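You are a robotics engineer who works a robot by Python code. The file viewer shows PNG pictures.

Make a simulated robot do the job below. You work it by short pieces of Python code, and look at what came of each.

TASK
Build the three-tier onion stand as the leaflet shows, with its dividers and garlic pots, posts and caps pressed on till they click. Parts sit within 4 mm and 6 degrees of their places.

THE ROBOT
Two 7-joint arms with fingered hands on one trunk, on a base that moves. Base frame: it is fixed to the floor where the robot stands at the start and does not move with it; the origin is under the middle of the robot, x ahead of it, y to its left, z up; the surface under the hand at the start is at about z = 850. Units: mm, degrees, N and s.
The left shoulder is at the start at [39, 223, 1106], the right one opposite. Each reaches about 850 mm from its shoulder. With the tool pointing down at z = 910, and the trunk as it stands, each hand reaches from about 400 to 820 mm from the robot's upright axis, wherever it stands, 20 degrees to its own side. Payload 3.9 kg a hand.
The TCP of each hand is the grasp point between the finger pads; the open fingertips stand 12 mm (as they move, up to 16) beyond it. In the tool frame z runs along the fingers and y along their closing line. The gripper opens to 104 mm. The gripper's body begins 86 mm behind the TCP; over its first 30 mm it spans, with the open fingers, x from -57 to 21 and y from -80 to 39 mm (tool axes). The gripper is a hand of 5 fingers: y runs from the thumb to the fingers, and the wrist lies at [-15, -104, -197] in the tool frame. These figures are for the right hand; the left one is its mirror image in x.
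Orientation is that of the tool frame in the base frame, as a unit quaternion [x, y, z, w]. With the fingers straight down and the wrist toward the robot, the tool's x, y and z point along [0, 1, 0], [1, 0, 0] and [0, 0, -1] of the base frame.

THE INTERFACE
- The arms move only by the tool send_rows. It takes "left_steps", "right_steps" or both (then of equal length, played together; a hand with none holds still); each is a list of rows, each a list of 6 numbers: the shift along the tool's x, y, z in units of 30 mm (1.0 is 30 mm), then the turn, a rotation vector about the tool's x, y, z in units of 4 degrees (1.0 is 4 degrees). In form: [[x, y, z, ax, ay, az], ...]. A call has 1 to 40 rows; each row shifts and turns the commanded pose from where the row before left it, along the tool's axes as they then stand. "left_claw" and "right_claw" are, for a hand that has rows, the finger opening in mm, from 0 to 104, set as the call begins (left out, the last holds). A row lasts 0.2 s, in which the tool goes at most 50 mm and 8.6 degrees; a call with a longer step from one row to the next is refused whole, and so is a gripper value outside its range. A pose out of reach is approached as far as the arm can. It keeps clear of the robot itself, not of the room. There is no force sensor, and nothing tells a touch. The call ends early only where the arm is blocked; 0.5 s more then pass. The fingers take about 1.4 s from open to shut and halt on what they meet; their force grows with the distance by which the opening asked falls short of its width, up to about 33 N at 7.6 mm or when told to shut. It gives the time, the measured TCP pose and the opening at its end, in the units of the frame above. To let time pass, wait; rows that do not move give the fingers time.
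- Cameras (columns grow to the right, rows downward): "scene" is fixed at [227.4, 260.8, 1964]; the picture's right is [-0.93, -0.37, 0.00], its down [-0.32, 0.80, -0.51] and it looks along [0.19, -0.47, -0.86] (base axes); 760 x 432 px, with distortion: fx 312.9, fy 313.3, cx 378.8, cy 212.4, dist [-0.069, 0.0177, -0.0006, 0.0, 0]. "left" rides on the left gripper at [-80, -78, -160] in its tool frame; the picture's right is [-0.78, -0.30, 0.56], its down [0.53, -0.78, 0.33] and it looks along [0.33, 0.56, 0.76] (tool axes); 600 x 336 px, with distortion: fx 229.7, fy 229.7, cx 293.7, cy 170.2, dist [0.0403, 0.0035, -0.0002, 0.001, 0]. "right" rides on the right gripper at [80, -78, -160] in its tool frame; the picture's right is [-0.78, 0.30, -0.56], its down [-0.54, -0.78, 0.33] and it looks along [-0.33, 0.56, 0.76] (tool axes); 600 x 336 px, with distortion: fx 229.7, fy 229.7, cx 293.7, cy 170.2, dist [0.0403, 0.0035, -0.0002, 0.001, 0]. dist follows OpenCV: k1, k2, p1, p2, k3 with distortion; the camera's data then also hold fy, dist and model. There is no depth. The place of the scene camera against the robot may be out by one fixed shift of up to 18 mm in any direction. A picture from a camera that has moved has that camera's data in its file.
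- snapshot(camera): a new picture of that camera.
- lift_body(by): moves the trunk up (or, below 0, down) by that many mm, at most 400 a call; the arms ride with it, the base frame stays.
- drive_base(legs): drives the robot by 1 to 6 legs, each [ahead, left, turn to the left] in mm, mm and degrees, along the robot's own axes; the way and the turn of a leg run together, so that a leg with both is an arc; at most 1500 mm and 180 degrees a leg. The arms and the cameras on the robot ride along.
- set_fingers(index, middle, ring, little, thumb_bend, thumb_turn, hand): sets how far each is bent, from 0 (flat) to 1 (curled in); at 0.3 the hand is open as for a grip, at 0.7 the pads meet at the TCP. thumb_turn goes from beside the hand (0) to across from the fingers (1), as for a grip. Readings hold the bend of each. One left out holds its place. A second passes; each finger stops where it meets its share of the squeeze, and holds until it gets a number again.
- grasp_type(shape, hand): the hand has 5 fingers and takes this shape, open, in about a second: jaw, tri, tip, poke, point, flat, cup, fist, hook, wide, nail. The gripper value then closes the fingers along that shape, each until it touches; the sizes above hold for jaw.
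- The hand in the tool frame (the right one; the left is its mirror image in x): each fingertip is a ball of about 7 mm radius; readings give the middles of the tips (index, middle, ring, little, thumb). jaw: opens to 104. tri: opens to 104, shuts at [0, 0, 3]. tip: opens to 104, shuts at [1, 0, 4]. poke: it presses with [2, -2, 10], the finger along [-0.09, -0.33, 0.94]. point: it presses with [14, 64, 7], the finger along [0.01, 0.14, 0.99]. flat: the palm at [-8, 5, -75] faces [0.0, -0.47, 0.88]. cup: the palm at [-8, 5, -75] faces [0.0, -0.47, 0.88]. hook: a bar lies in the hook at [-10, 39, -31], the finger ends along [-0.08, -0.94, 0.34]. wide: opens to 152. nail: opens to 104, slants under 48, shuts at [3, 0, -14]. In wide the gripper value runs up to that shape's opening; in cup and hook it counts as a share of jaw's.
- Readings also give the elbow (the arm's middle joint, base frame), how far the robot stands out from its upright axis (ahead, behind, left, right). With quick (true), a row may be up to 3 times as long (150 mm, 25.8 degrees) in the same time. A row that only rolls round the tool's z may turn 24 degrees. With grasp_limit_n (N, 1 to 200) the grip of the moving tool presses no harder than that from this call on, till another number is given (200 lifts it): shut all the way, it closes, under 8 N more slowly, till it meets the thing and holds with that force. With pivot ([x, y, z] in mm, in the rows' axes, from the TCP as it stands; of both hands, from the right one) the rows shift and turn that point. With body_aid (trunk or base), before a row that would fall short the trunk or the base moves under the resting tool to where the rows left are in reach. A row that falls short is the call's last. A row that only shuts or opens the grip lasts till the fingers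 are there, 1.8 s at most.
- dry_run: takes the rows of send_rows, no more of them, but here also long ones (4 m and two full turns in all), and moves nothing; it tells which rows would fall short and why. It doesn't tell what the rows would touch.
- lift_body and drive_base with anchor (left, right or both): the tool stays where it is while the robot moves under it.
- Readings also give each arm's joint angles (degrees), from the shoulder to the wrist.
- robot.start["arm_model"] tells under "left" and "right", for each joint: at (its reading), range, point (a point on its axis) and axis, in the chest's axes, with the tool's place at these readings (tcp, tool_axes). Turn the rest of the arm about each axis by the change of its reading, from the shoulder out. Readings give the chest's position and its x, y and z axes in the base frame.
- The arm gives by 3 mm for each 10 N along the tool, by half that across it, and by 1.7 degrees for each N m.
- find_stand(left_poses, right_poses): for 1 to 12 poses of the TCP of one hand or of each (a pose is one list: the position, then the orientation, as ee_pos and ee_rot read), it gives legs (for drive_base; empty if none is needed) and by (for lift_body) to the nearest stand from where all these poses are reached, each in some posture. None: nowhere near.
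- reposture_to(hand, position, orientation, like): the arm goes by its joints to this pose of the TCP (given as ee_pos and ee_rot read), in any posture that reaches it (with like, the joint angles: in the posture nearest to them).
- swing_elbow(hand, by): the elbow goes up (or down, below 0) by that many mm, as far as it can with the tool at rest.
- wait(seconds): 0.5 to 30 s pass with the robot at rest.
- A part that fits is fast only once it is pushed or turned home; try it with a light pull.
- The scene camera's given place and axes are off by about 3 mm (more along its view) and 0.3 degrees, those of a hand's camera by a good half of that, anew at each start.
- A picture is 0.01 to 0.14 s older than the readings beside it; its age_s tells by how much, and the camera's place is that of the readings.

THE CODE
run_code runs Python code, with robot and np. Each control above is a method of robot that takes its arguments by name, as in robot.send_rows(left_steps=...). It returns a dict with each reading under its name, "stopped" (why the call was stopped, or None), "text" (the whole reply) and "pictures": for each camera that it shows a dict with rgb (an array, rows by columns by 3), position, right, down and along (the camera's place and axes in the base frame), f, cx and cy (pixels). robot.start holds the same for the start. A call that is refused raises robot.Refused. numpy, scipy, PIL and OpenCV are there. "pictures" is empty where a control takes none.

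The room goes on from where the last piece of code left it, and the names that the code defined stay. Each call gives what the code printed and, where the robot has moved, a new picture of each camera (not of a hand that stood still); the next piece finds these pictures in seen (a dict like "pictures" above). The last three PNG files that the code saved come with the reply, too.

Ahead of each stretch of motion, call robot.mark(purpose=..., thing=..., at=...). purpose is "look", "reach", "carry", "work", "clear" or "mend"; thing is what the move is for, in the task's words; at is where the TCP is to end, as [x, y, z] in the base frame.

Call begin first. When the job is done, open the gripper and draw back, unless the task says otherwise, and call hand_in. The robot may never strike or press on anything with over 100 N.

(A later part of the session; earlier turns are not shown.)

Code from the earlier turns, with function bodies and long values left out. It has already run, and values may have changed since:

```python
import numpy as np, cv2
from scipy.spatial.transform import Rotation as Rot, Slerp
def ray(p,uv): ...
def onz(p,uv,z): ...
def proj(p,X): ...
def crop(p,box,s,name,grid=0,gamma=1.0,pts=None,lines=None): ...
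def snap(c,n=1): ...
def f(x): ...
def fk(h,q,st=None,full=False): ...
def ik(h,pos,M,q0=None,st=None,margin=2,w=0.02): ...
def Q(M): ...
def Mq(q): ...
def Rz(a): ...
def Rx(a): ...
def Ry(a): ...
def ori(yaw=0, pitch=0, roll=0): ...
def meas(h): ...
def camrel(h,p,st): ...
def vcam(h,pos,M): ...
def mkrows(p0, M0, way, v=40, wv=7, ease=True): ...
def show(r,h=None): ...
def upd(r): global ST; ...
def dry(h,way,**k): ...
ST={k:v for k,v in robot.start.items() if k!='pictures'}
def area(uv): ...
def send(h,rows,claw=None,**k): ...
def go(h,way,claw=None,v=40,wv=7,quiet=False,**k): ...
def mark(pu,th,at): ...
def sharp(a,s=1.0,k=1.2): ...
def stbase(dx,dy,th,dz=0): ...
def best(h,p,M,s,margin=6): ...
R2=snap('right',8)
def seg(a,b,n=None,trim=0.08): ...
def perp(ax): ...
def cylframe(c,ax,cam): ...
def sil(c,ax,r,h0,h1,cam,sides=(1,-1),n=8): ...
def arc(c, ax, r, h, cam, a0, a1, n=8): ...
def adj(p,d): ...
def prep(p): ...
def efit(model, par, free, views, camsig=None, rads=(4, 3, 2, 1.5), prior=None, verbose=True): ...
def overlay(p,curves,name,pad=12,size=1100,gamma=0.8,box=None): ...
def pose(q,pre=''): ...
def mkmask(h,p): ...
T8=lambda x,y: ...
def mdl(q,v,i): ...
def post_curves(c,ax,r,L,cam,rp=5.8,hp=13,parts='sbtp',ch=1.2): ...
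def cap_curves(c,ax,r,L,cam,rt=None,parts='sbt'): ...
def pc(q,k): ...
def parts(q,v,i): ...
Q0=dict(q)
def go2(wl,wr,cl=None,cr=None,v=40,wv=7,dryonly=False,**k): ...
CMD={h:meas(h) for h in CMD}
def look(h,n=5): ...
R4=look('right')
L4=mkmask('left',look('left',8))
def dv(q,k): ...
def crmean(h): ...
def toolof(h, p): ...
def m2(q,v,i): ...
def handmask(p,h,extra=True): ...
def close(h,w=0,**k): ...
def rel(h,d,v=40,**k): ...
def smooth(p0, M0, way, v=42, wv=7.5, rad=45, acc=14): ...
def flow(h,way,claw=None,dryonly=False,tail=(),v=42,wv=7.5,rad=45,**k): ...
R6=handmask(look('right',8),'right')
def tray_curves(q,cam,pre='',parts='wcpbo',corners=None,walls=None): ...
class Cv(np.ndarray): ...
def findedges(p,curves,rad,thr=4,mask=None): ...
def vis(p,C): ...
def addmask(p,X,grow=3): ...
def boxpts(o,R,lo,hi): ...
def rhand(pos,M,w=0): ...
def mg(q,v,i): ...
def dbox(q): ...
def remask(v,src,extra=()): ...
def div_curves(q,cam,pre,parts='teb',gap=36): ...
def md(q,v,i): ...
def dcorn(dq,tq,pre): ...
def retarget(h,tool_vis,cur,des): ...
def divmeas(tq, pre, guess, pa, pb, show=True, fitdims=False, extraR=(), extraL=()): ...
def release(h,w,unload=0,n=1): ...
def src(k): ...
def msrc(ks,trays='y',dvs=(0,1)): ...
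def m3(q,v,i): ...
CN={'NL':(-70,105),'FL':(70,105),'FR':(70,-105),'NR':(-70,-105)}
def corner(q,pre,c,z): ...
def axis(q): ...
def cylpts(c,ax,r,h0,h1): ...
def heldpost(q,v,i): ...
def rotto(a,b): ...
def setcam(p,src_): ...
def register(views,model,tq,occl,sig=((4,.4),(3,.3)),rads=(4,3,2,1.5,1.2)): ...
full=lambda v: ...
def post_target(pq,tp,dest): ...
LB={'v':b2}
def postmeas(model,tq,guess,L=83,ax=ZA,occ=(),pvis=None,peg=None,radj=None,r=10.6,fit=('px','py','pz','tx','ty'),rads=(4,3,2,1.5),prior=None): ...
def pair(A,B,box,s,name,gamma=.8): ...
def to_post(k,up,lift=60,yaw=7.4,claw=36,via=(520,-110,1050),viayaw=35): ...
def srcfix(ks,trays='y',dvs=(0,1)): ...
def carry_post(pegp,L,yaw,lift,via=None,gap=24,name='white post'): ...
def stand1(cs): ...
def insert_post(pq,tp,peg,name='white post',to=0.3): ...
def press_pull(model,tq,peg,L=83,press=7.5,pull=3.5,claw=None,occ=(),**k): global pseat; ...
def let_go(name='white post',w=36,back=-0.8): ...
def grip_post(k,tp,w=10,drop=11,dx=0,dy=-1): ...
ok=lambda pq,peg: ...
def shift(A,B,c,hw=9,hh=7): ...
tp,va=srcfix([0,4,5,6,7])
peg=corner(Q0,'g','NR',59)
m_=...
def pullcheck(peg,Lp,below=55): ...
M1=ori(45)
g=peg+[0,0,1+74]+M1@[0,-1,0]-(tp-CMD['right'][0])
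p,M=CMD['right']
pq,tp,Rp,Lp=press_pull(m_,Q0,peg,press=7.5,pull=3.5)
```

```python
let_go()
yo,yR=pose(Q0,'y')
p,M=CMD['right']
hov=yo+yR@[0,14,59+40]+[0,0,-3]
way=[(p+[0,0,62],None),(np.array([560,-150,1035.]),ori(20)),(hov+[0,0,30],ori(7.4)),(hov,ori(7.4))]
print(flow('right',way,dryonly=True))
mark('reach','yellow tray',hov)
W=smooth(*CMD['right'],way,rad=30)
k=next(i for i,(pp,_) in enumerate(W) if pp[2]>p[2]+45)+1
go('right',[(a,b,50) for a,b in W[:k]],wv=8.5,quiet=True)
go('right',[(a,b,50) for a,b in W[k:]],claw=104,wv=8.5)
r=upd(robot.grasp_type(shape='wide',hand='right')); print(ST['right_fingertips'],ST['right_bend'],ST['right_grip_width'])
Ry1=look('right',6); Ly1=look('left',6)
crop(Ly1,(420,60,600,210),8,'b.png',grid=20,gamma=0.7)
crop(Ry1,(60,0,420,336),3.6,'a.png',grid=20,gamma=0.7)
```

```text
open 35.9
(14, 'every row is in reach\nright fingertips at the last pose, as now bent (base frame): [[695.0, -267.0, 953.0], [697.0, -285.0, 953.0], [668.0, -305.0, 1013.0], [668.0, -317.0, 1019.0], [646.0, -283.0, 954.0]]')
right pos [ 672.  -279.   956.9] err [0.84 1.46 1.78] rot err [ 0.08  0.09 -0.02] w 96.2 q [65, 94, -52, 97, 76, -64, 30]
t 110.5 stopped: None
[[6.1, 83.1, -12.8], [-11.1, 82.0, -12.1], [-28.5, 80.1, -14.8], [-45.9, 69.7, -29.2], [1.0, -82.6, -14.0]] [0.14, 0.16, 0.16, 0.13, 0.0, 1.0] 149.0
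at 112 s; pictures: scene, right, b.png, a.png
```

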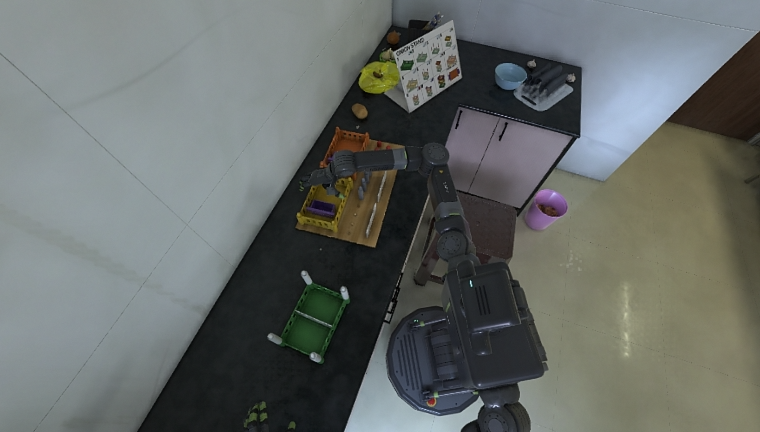

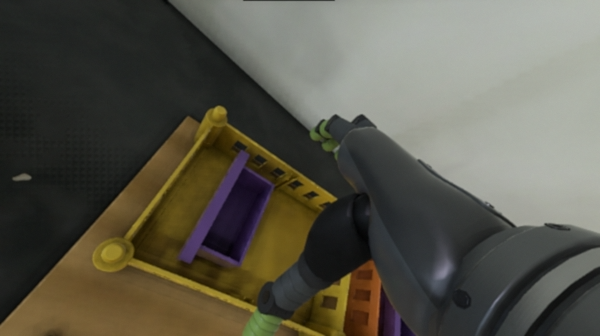

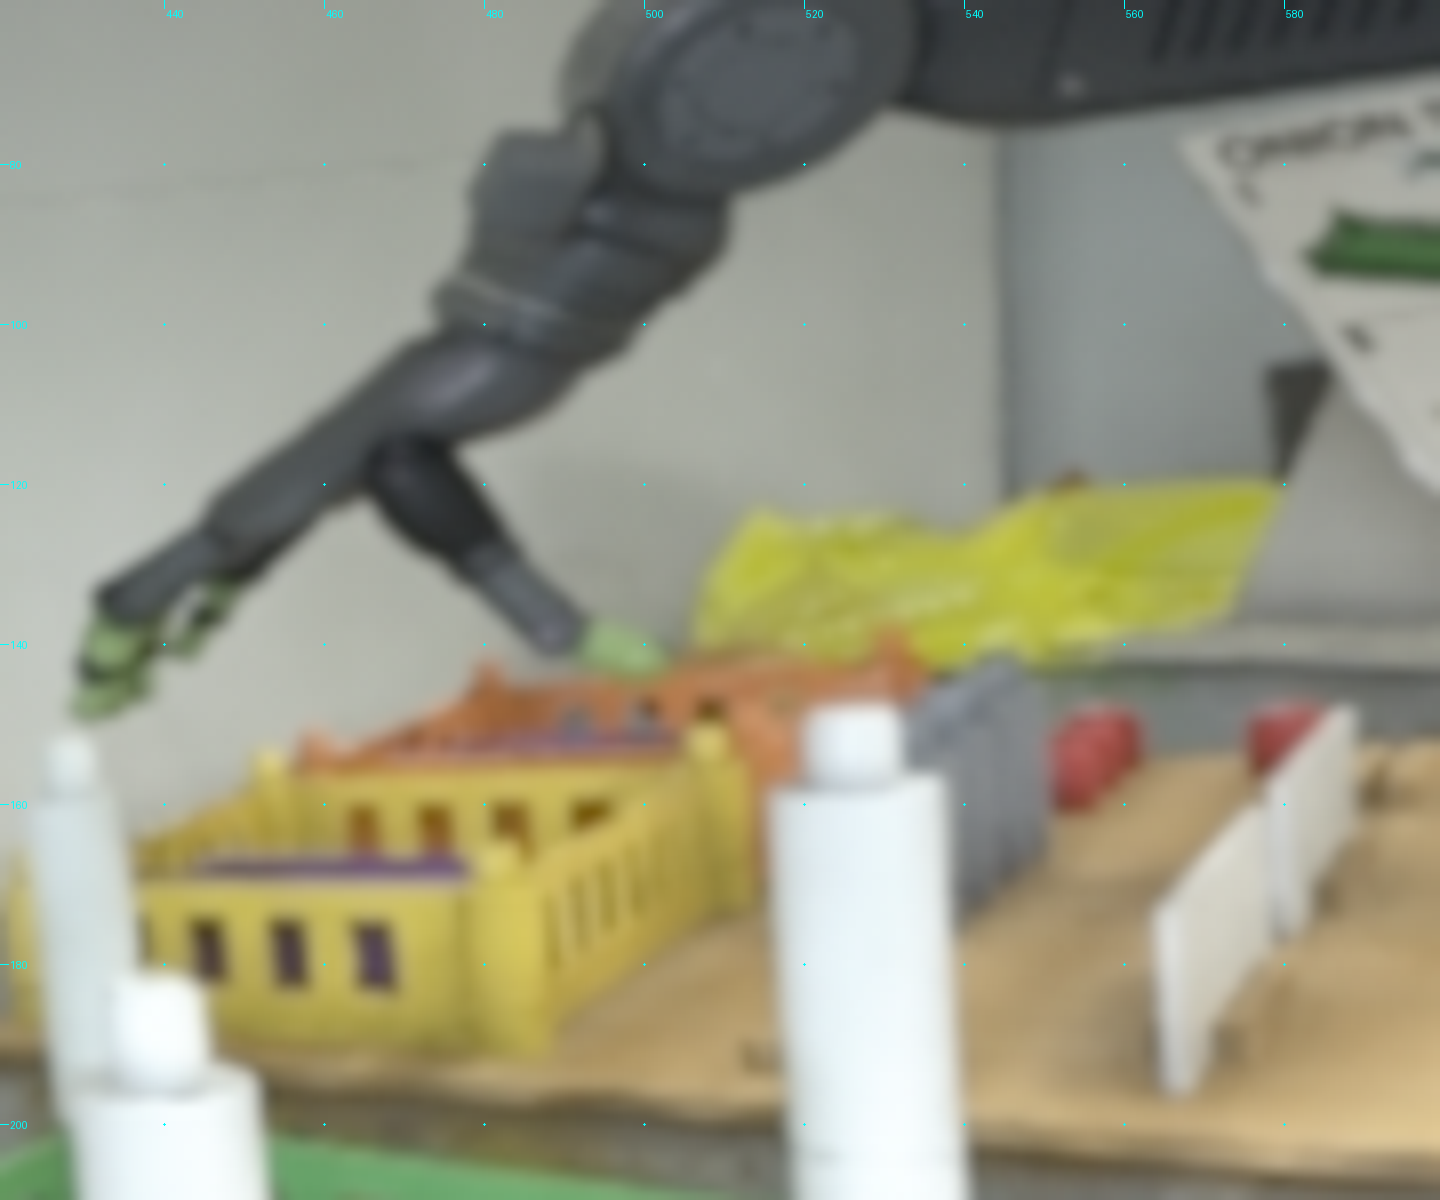

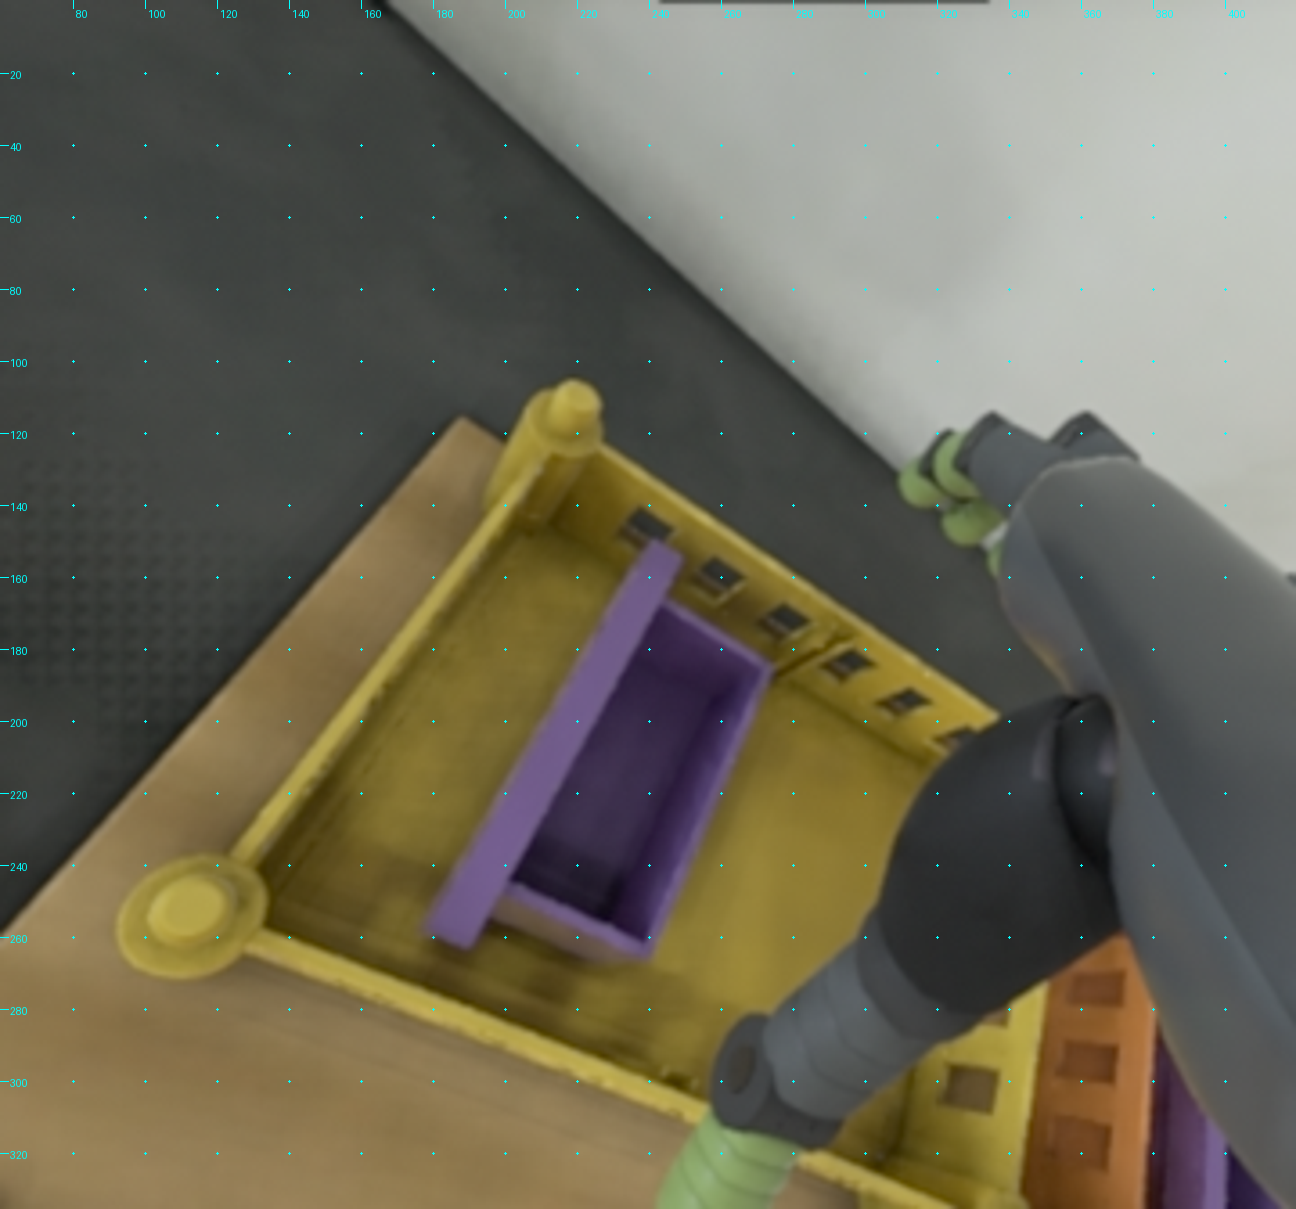

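```python
def onplane(p,uv,pos,M,x):
    d=ray(p,uv); o=np.array(p['position']); nrm=M[:,0]; t=((pos+x*nrm-o)@nrm)/(d@nrm)
    return ((o+d*t[:,None])-pos)@M
b=setcam(Ly1,LB['v']); pos,M=meas('right')
bb=adj(Ly1,np.array([4,-4,0,0,0,0.]))
print('wide thumb L',onplane(bb,[(478,126),(489.5,138),(500,141.5)],pos,M,1))
print('wide index L',onplane(bb,[(447,127),(434.5,135),(432.5,142),(431,147)],pos,M,6))
tp,tM=toolof('right',Ry1); print('wide thumb IP disc',onplane(Ry1,[(265.5,297)],tp,tM,9),'index PIP/DIP',onplane(Ry1,[(332,121),(320.5,123)],tp,tM,13))
tp,tM=toolof('right',R2); print('jaw104 thumb IP disc',onplane(R2,[(265.3,274.5)],tp,tM,9))
tp,tM=toolof('right',R4); print('tri26 thumb IP disc',onplane(R4,[(276,245)],tp,tM,9))
tp,tM=toolof('right',R6); print('tri0 thumb IP disc',onplane(R6,[(283,221)],tp,tM,9),'index PIP/DIP',onplane(R6,[(301.5,172),(283,192)],tp,tM,15))
Rt=mkmask('right',Ry1); m=np.zeros((336,600),np.uint8)
cv2.fillPoly(m,[np.array([(305,128),(335,110),(370,110),(600,225),(600,336),(238,336),(258,282),(298,250),(305,215),(340,188),(330,160)])],1); Ry1['mask']=m; WM=m
my=lambda q,v,i: tray_curves(q,v['position'],'y','wcpbof')
_,(vy,)=efit(my,Q0,[],[adj(Ry1,np.array([0,0,3,0,0,0.]))],[(3,.3)])
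tp,tM=toolof('right',vy); print('vis',tp,tp-CMD['right'][0],(tp-yo)@yR)
T=lambda x,y:(60+x/3.6-.5,y/3.6-.5)
va0=va
lip=[T(657,538),T(683,556),T(470,950),T(424,932)]; body=[T(773,668),T(648,955)]
T8=lambda x,y:(x/3.5-.5,y/3.5-.5)
for z in (912,916,920): print(z,(onz(vy,lip+body,z)-yo)@yR)
```

```text
wide thumb L [[  1.   -42.66 -70.03]
 [  1.   -65.08 -33.35]
 [  1.   -85.48 -21.37]]
wide index L [[  6.    29.78 -79.83]
 [  6.    66.26 -60.13]
 [  6.    74.15 -38.31]
 [  6.    80.14 -22.39]]
wide thumb IP disc [[  9.   -65.1  -27.61]] index PIP/DIP [[ 13.    68.51 -48.17]
 [ 13.    79.87 -29.46]]
jaw104 thumb IP disc [[  9.   -52.93 -17.71]]
tri26 thumb IP disc [[  9.   -33.64 -18.22]]
tri0 thumb IP disc [[  9.   -15.14 -15.99]] index PIP/DIP [[ 15.    20.93 -30.22]
 [ 15.     8.63 -10.5 ]]

  med res [(0.17, 121)] cam [[-0.88, -0.22, 0.32, -0.16, 0.03, -0.16]]
vis [ 670.29 -280.24  959.59] [-0.87  0.22  4.47] [ -0.83  14.33 100.47]
912 [[ 58.33  66.69  52.88]
 [ 58.09  57.5   52.88]
 [-58.05  56.79  52.88]
 [-58.25  67.2   52.88]
 [ 42.18  17.38  52.88]
 [-44.37  18.33  52.88]]
916 [[ 55.73  67.21  56.88]
 [ 55.49  58.19  56.88]
 [-58.43  57.5   56.88]
 [-58.62  67.71  56.88]
 [ 39.88  18.84  56.88]
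 [-45.01  19.77  56.88]]
920 [[ 53.13  67.72  60.88]
 [ 52.9   58.88  60.88]
 [-58.81  58.2   60.88]
 [-59.    68.21  60.88]
 [ 37.59  20.3   60.88]
 [-45.65  21.21  60.88]]
at 112 s; pictures: none, as the robot has not moved
```

```python
mark('reach','yellow tray',hov-[0,0,50])
r=upd(robot.set_fingers(hand='right',index=0.02,middle=0.02,ring=0.02,little=0.02,thumb_bend=0.2)); print(ST['right_fingertips'],ST['right_bend'],ST['right_grip_width'])
Ry2=look('right',6); Ly2=look('left',6)
crop(Ly2,(410,95,520,175),12,'b.png',grid=10,gamma=0.7)
crop(Ry2,(220,80,420,336),4,'a.png',grid=20,gamma=0.7)
```

```text
[[11.6, 94.3, -21.3], [-11.0, 94.4, -9.8], [-32.8, 95.6, -20.8], [-52.7, 75.0, -34.8], [-17.4, -64.2, -3.1]] [0.02, 0.09, 0.02, 0.0, 0.28, 1.0] 147.5
at 113 s; pictures: scene, b.png, a.png
```

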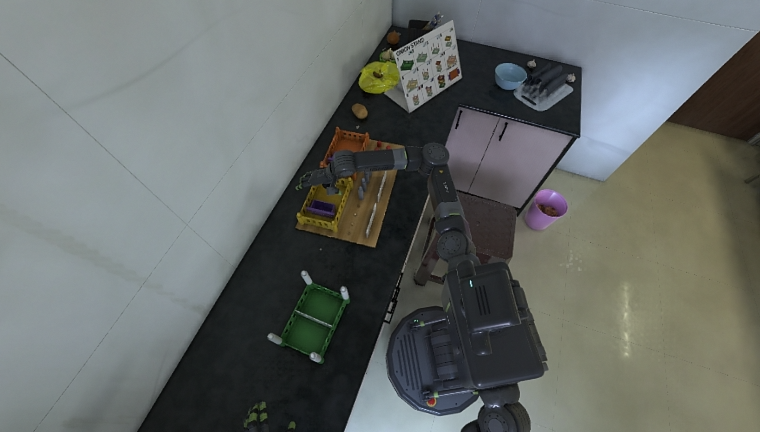

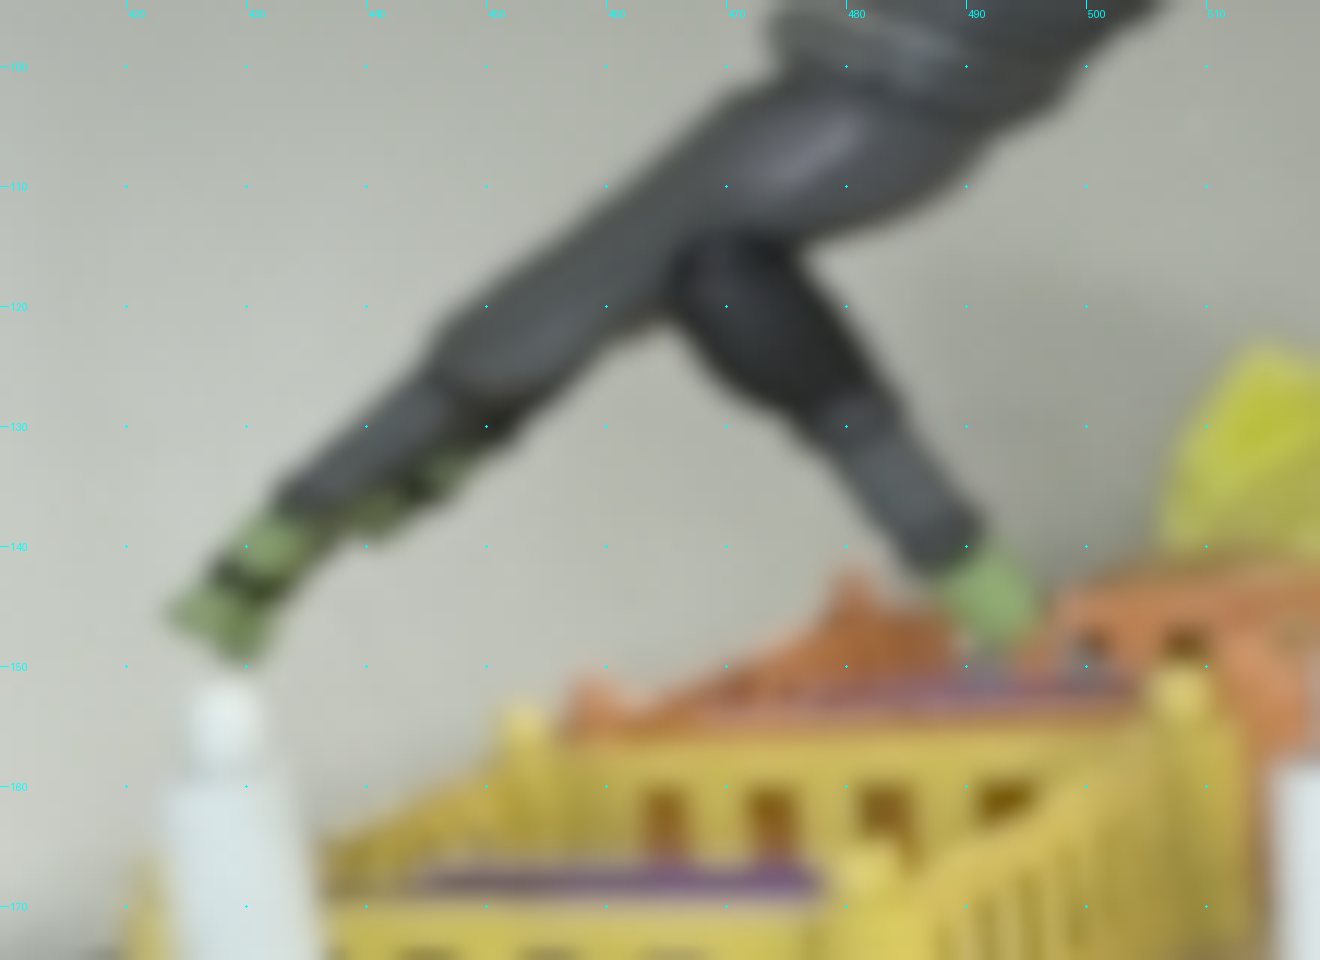

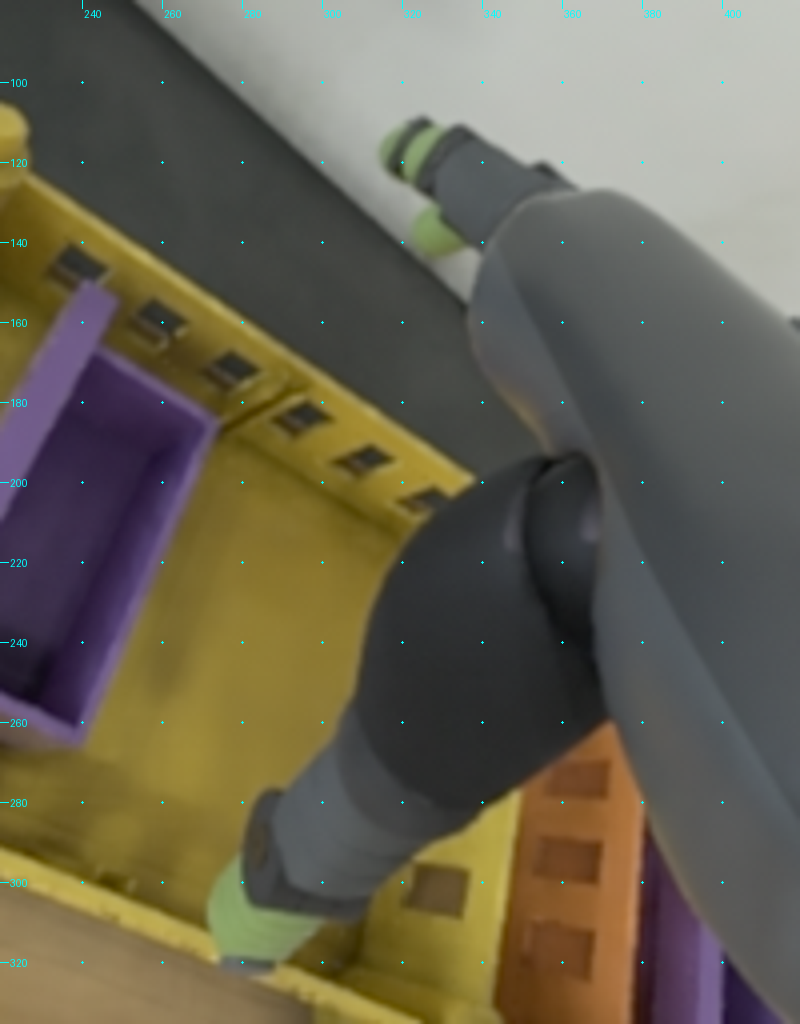

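```python
mark('reach','yellow tray',yo+yR@[-70,-27,45])
r=upd(robot.grasp_type(shape='tri',hand='right'))
MT=ori(7.41,25); CT=np.array([0,-1.5,3.])
voff=tp-CMD['right'][0]
tp_,_=toolof('right',vy); voff=tp_-CMD['right'][0]; print(voff)
gy=yo+yR@[-70,-27,45.5]-MT@CT-voff
way=[(gy+[0,0,48],MT)]
print(flow('right',way,dryonly=True))
flow('right',way,claw=26,v=20,wv=5)
Ry3=handmask(look('right',6),'right')
m=msrc([4,5,6,7],'y',(0,))
_,(vy3,)=efit(m,Q0,[],[adj(Ry3,np.array([0,0,3.5,0,0,0.]))],[(3,.3)])
tp,tM=toolof('right',vy3); print('vis-cmd',tp-CMD['right'][0],'tips in tray',(tp+np.array(ST['right_fingertips'])@tM.T-yo)@yR)
overlay(vy3,vis(vy3,m(Q0,vy3,0)),'a.png',box=(60,60,400,336),size=1400)
```

```text
[-0.87  0.22  4.47]
(6, 'every row is in reach\nright fingertips at the last pose, as now bent (base frame): [[661.0, -313.0, 976.0], [664.0, -331.0, 975.0], [582.0, -358.0, 1001.0], [580.0, -369.0, 1006.0], [554.0, -335.0, 928.0]]')
right pos [ 608.  -329.9  954.7] err [0.01 0.45 3.2 ] rot err [ 0.21  0.15 -0.14] w 25.8 q [77, 121, -83, 121, 43, -26, 59]
t 117.4 stopped: None

  med res [(0.28, 226)] cam [[0.43, 0.77, -1.31, 0.06, 0.14, -0.26]]
vis-cmd [-0.5   0.04  4.8 ] tips in tray [[ -49.81  -18.44  102.2 ]
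 [ -49.15  -35.34  101.97]
 [ -98.64  -52.22  144.15]
 [-102.25  -63.11  149.22]
 [ -87.1   -27.91   86.46]]
at 117 s; pictures: scene, right, a.png
```

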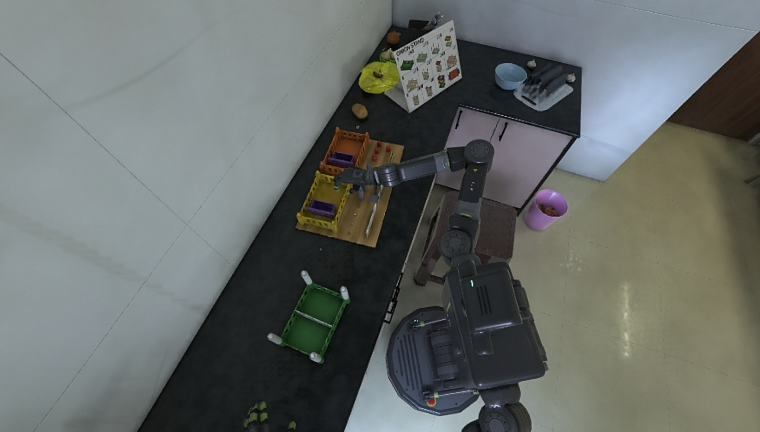

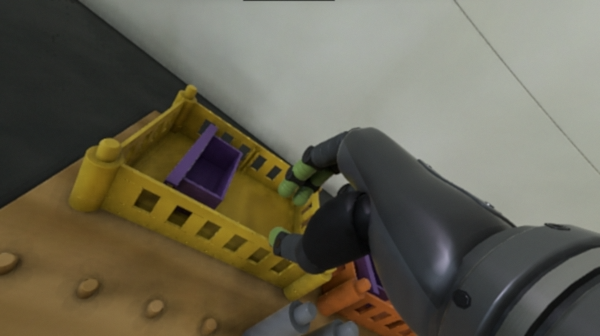

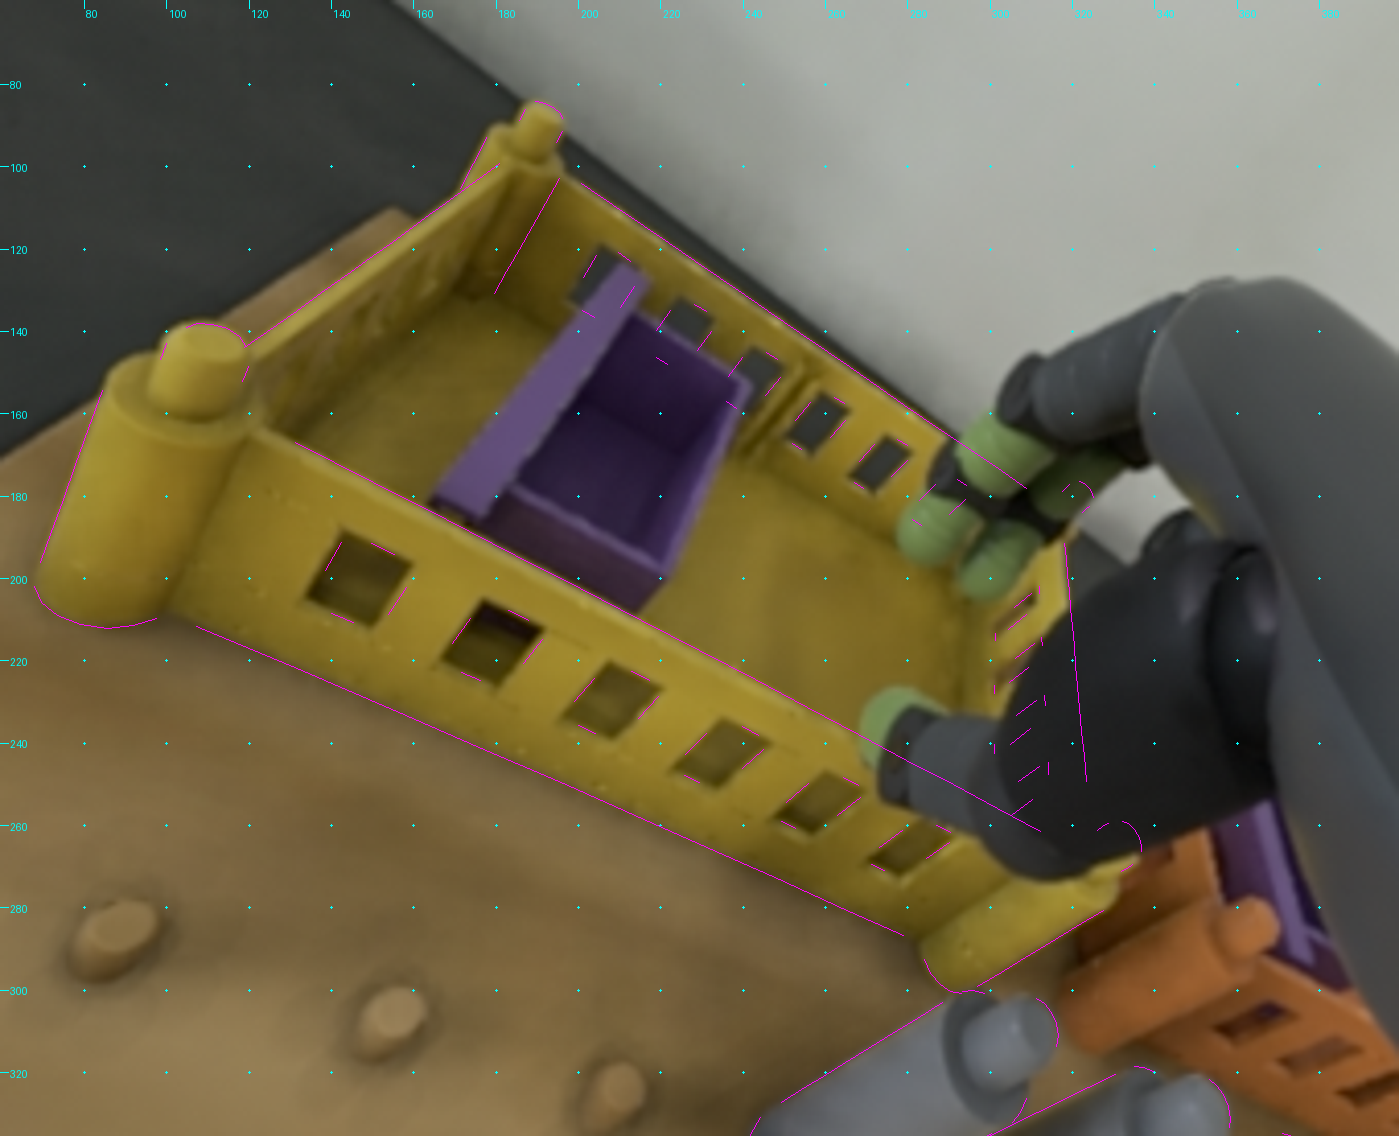

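```python
gy=yo+yR@[-70,-27,45.5]-MT@CT-(tp-CMD['right'][0])
go('right',[(gy+[0,0,8],MT,14),(gy,MT)],quiet=True)
close('right',0)
Ry4=handmask(look('right',4),'right')
mark('carry','yellow tray',gy+[0,0,22])
go('right',[(gy+[0,0,22],MT)],v=5); print(ST['right_fingertips'])
Ry5=handmask(look('right',6),'right'); Ly5=look('left',6)
pair(Ry4,Ry5,(40,40,340,330),2.6,'a.png'); crop(Ly5,(410,115,540,205),10,'b.png',grid=10,gamma=0.8)
```

```text
right pos [ 607.7 -329.7  905.6] err [0.08 0.47 2.43] rot err [ 0.18  0.47 -0.14] w 0.1 q [86, 119, -97, 120, 29, -25, 67]
t 120.8 stopped: None
[[8.3, 4.2, 3.7], [-8.7, 5.1, 4.2], [-25.0, -6.8, -62.9], [-35.4, -8.3, -67.9], [0.0, -5.8, 3.1]]
right pos [ 605.7 -330.4  928.1] err [-1.92 -0.23  2.93] rot err [-0.08  0.54 -0.11] w 0.1 q [81, 120, -90, 121, 36, -26, 63]
t 122.3 stopped: None
[[8.3, 4.2, 3.7], [-9.4, 6.6, 4.2], [-24.5, -5.8, -64.9], [-36.9, -5.9, -70.0], [0.0, -5.8, 3.1]]
at 122 s; pictures: scene, right, a.png, b.png
```

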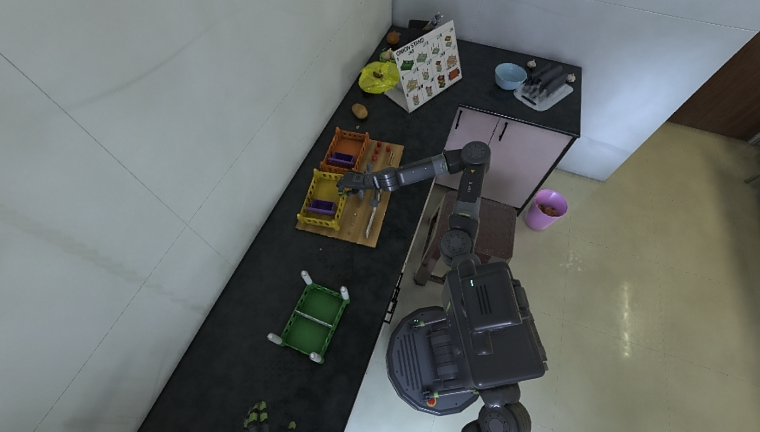

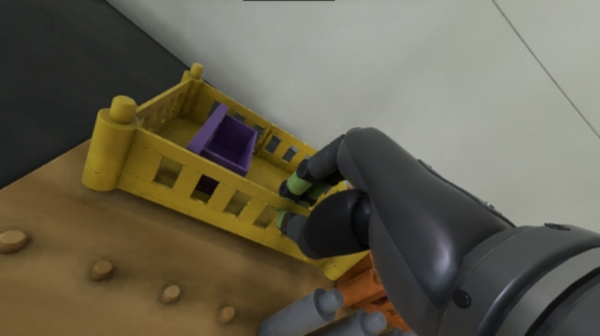

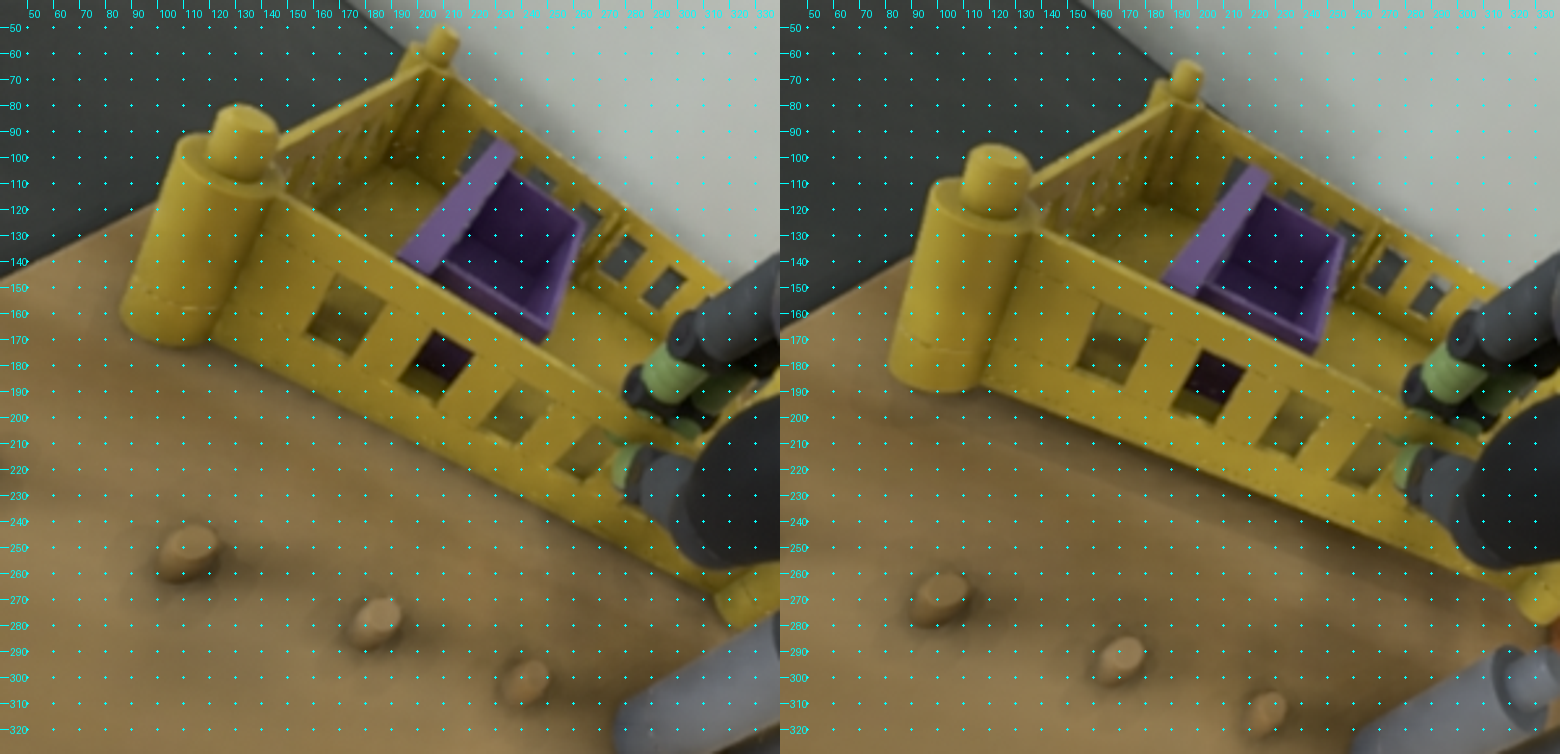

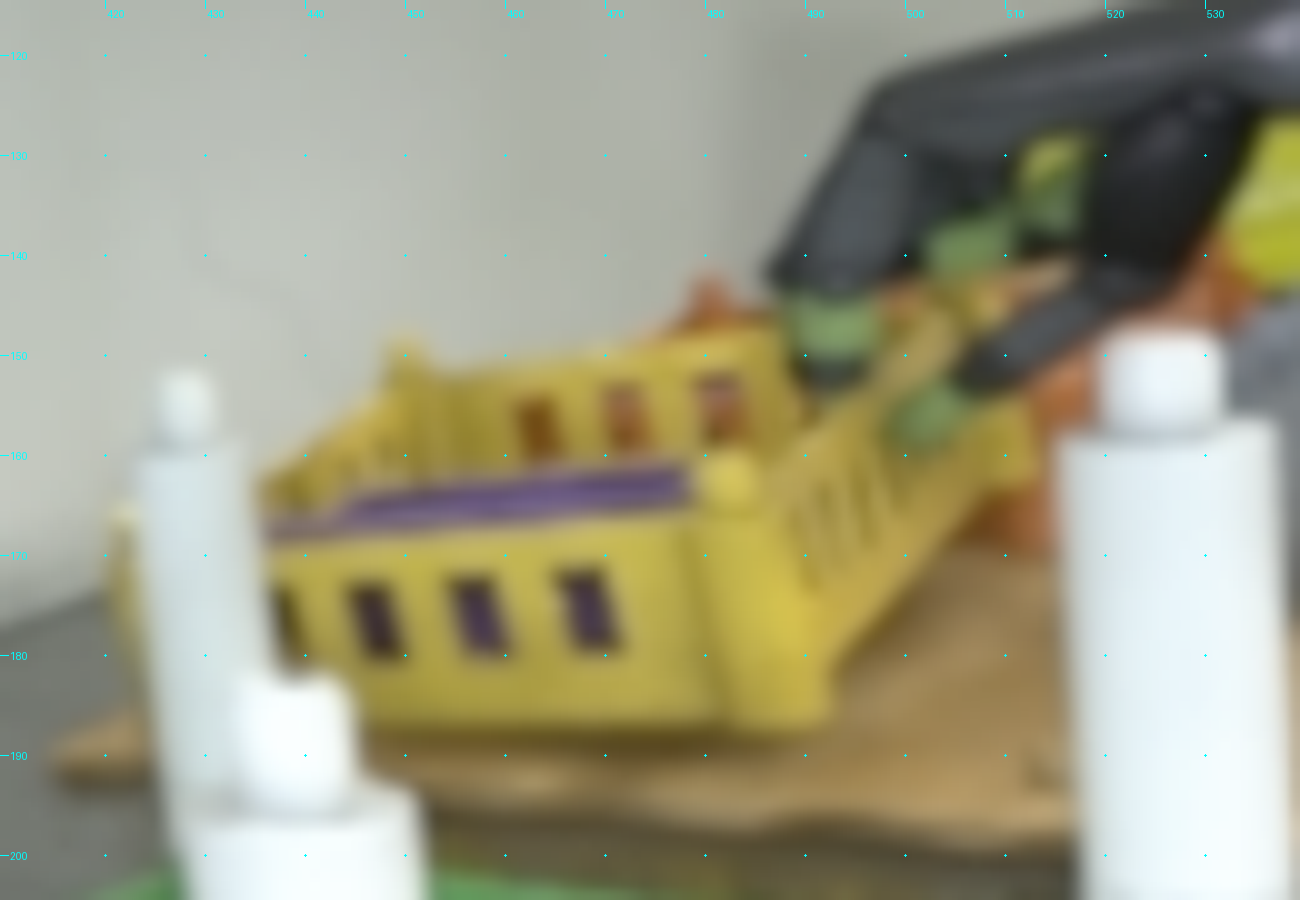

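```python
def camat(p,h,pos,M):
    c=vcam(h,pos,M); q=dict(p); q.update({k:c[k] for k in('position','right','down','along')}); return q
def ypose(q,pre,o,R):
    yaw,ry,rx=Rot.from_matrix(R).as_euler('ZYX',degrees=True); q=dict(q); q.update({pre+'x':o[0],pre+'y':o[1],pre+'z':o[2],pre+'yaw':yaw,pre+'ry':ry,pre+'rx':rx}); return q
def mh(q,v,i): return tray_curves(q,v['position'],'h','wcpbof')
H6=['hx','hy','hz','hyaw','hry','hrx']
def corners(q,pre,z=3.7): o,R=pose(q,pre); return np.array([(*CN[c],z) for c in CN])@R.T+o
voff=tp-CMD['right'][0]; voff=np.array([-.5,0,4.8])
v4=camat(Ry4,'right',gy+voff,tM); v5=camat(Ry5,'right',gy+voff+[0,0,22],tM)
h4,_=efit(mh,ypose(Q0,'h',yo,yR),H6,[v4],rads=(6,4,3,2,1.5))
piv=yo+yR@[-70,-27,45.5]; dR=yR@Ry(4)@Rx(-5)@Rz(2)@yR.T
h5=ypose(Q0,'h',piv+[0,0,22]+dR@(yo-piv),dR@yR)
h5,_=efit(mh,h5,H6,[v5],rads=(8,6,4,3,2,1.5))
print(corners(h4,'h'),corners(h5,'h'))
overlay(v5,vis(v5,mh(h5,v5,0)),'a.png',size=1200)
```

```text
hx=673.84(0.21) hy=-295.00(0.13) hz=859.53(0.19) hyaw=7.23(0.07) hry=0.51(0.09) hrx=-0.34(0.11)
  med res [(0.29, 141)] cam []
hx=669.94(0.18) hy=-297.96(0.11) hz=875.09(0.19) hyaw=8.87(0.07) hry=4.31(0.08) hrx=-5.09(0.10)
  med res [(0.24, 143)] cam []
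[[ 591.2  -199.63  863.23]
 [ 730.08 -182.    861.99]
 [ 756.53 -390.32  863.24]
 [ 617.65 -407.95  864.48]] [[ 584.38 -205.13  874.73]
 [ 722.31 -183.6   864.22]
 [ 755.96 -390.05  882.8 ]
 [ 618.02 -411.58  893.31]]
at 122 s; pictures: a.png
```

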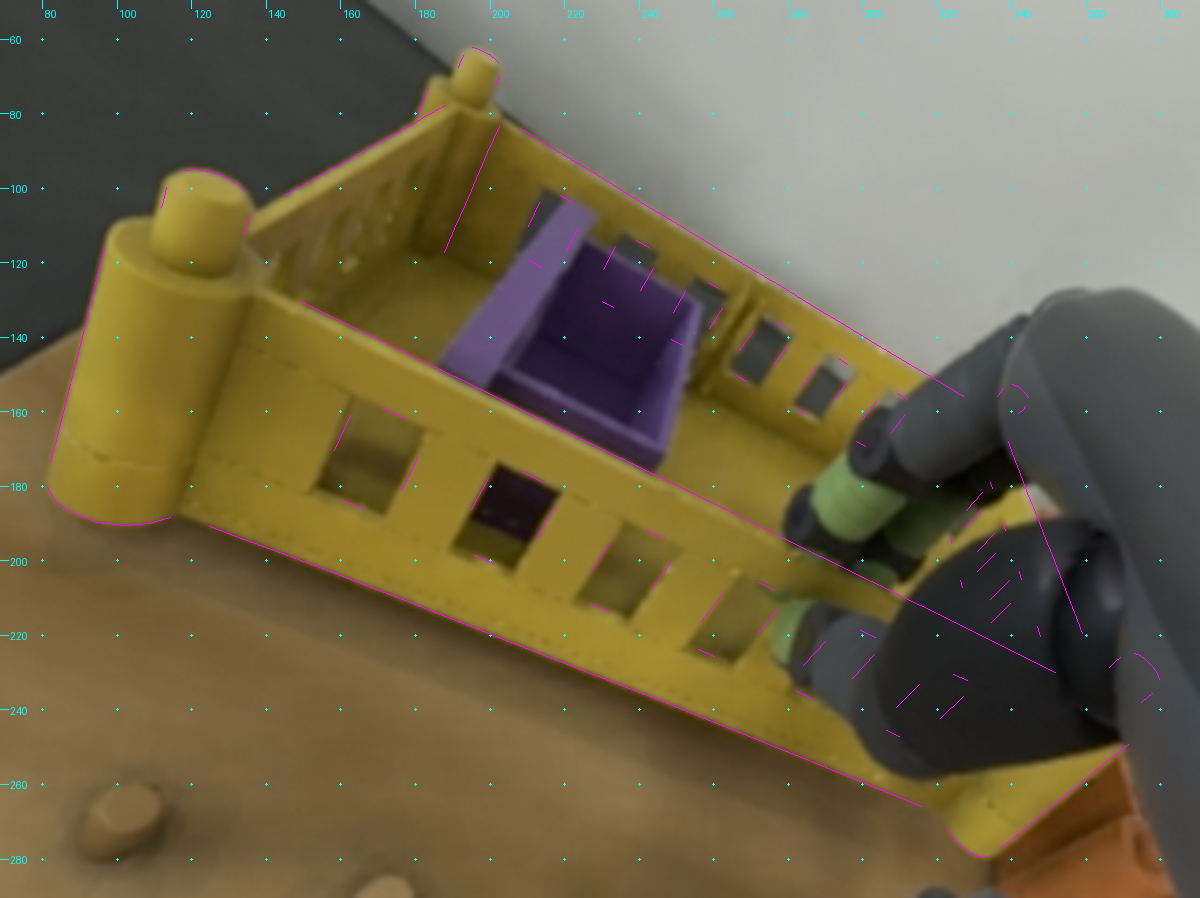

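```python
tp=gy+voff+[0,0,22]
o5,R5_=pose(h5,'h')
des=(yo+[-3,0,45],yR)
p1,M1=retarget('right',tp,(o5,R5_),des)
print(p1-CMD['right'][0])
mark('carry','yellow tray',p1)
dM=M1@CMD['right'][1].T; tM=dM@tM
flow('right',[(p1,M1)],v=7,wv=1.6); print(ST['right_fingertips'])
Ry6=handmask(look('right',6),'right')
v6=camat(Ry6,'right',p1+voff,tM)
h6,_=efit(mh,ypose(Q0,'h',*des),H6,[v6],rads=(8,6,4,3,2,1.5))
print(corners(h6,'h'))
pair(Ry5,Ry6,(40,40,340,330),2.6,'a.png')
```

```text
[-4.13  0.44 21.68]
right pos [ 602.9 -329.   950. ] err [-0.6   0.73  3.15] rot err [-0.14  0.07  0.08] w 0.1 q [86, 123, -92, 122, 33, -24, 68]
t 124.5 stopped: None
[[8.4, 4.2, 4.3], [-9.2, 4.5, 3.7], [-25.3, -5.4, -66.4], [-36.9, -4.8, -69.6], [-1.0, -5.9, 2.5]]
hx=669.94(0.22) hy=-295.62(0.14) hz=903.23(0.19) hyaw=6.74(0.08) hry=0.69(0.09) hrx=-0.53(0.10)
  med res [(0.3, 141)] cam []
[[ 588.15 -199.52  906.81]
 [ 727.17 -183.11  905.11]
 [ 751.82 -391.65  907.05]
 [ 612.8  -408.06  908.74]]
at 125 s; pictures: scene, right, a.png
```

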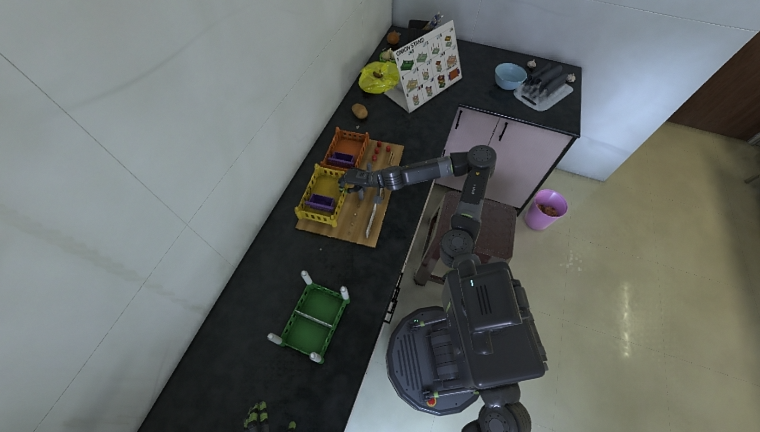

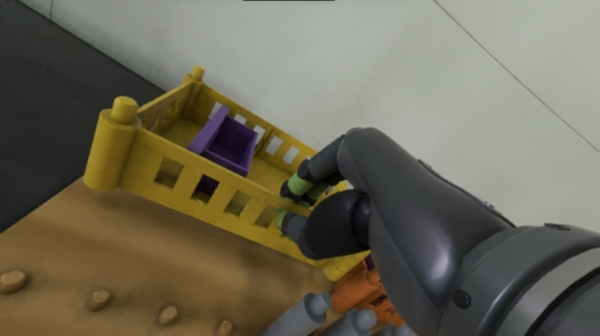

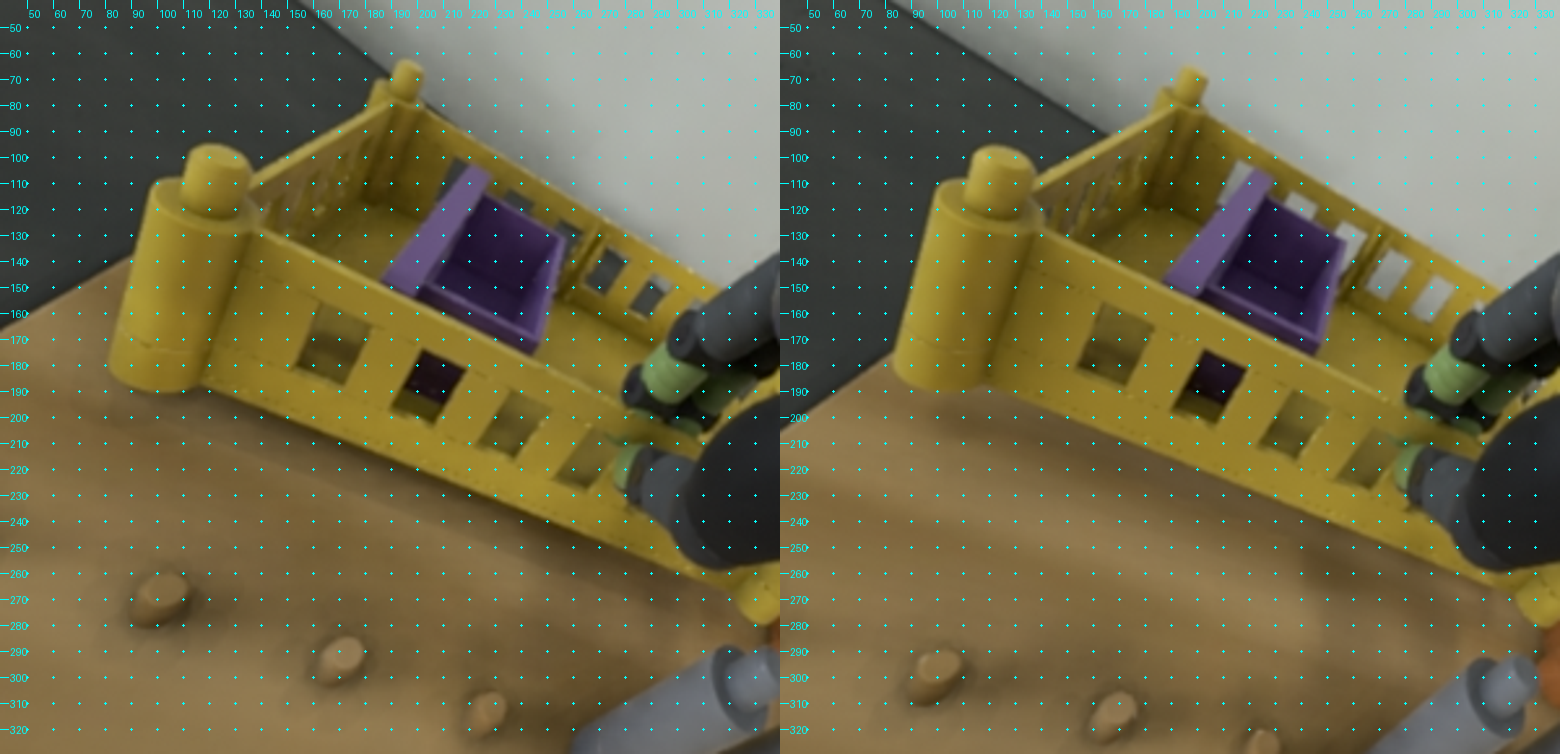

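```python
La=handmask(look('left',6),'left'); b=setcam(La,LB['v'])
print(La['position'],L4['position'],LB['v']['position'])
m4=stand1(['FL','NL','NR'])
b=adj(La,np.array([5.5,-4,2,-.15,.42,-.25]))
Qn,(b,)=efit(m4,Q0,['gx','gy','gyaw'],[b],[(1,.1)],rads=(4,3,2,1.5)); 
Q0.update({k:Qn[k] for k in('gx','gy','gyaw')}); LB['v']=b
go_,gR=pose(Q0,'g')
tp=p1+voff
def hand_for(des): return retarget('right',tp,pose(h6,'h'),des)
pe,Me=hand_for((go_+[0,0,138+15+22],gR)); pe=pe-[0,0,1]
p,M=CMD['right']
way=[(np.array([p[0]-25,p[1]+25,pe[2]+25]),None),(pe+[0,-40,25],Me),(pe,Me)]
print(pe,flow('right',way,dryonly=True,v=30))
```

```text
[ 274.5  491.9 1080.9] [ 273.2  492.6 1080.3] [ 273.05  488.21 1080.91]
gx=501.13(1.19) gy=137.50(1.10) gyaw=0.38(0.11)
  med res [(0.19, 345)] cam [[0.0, 0.0, -1.03, 0.02, -0.11, 0.0]]
[ 430.74  110.57 1068.02] (21, 'right hand would fall short: row 10, 11, 12, 13, 14, 15, 16, 17, 18, 19, 20, 21 (row 10: joint 4 at its end (1 is at the shoulder); short by 11.0 mm and 0.0 degrees; another posture of the arm reaches the last pose; with body_aid the robot looks for a place from which the rows are in reach)\nright fingertips at the last pose, as now bent (base frame): [[437.0, 120.0, 1070.0], [437.0, 103.0, 1068.0], [393.0, 82.0, 1122.0], [391.0, 69.0, 1124.0], [426.0, 111.0, 1065.0]]')
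at 125 s; pictures: scene
```

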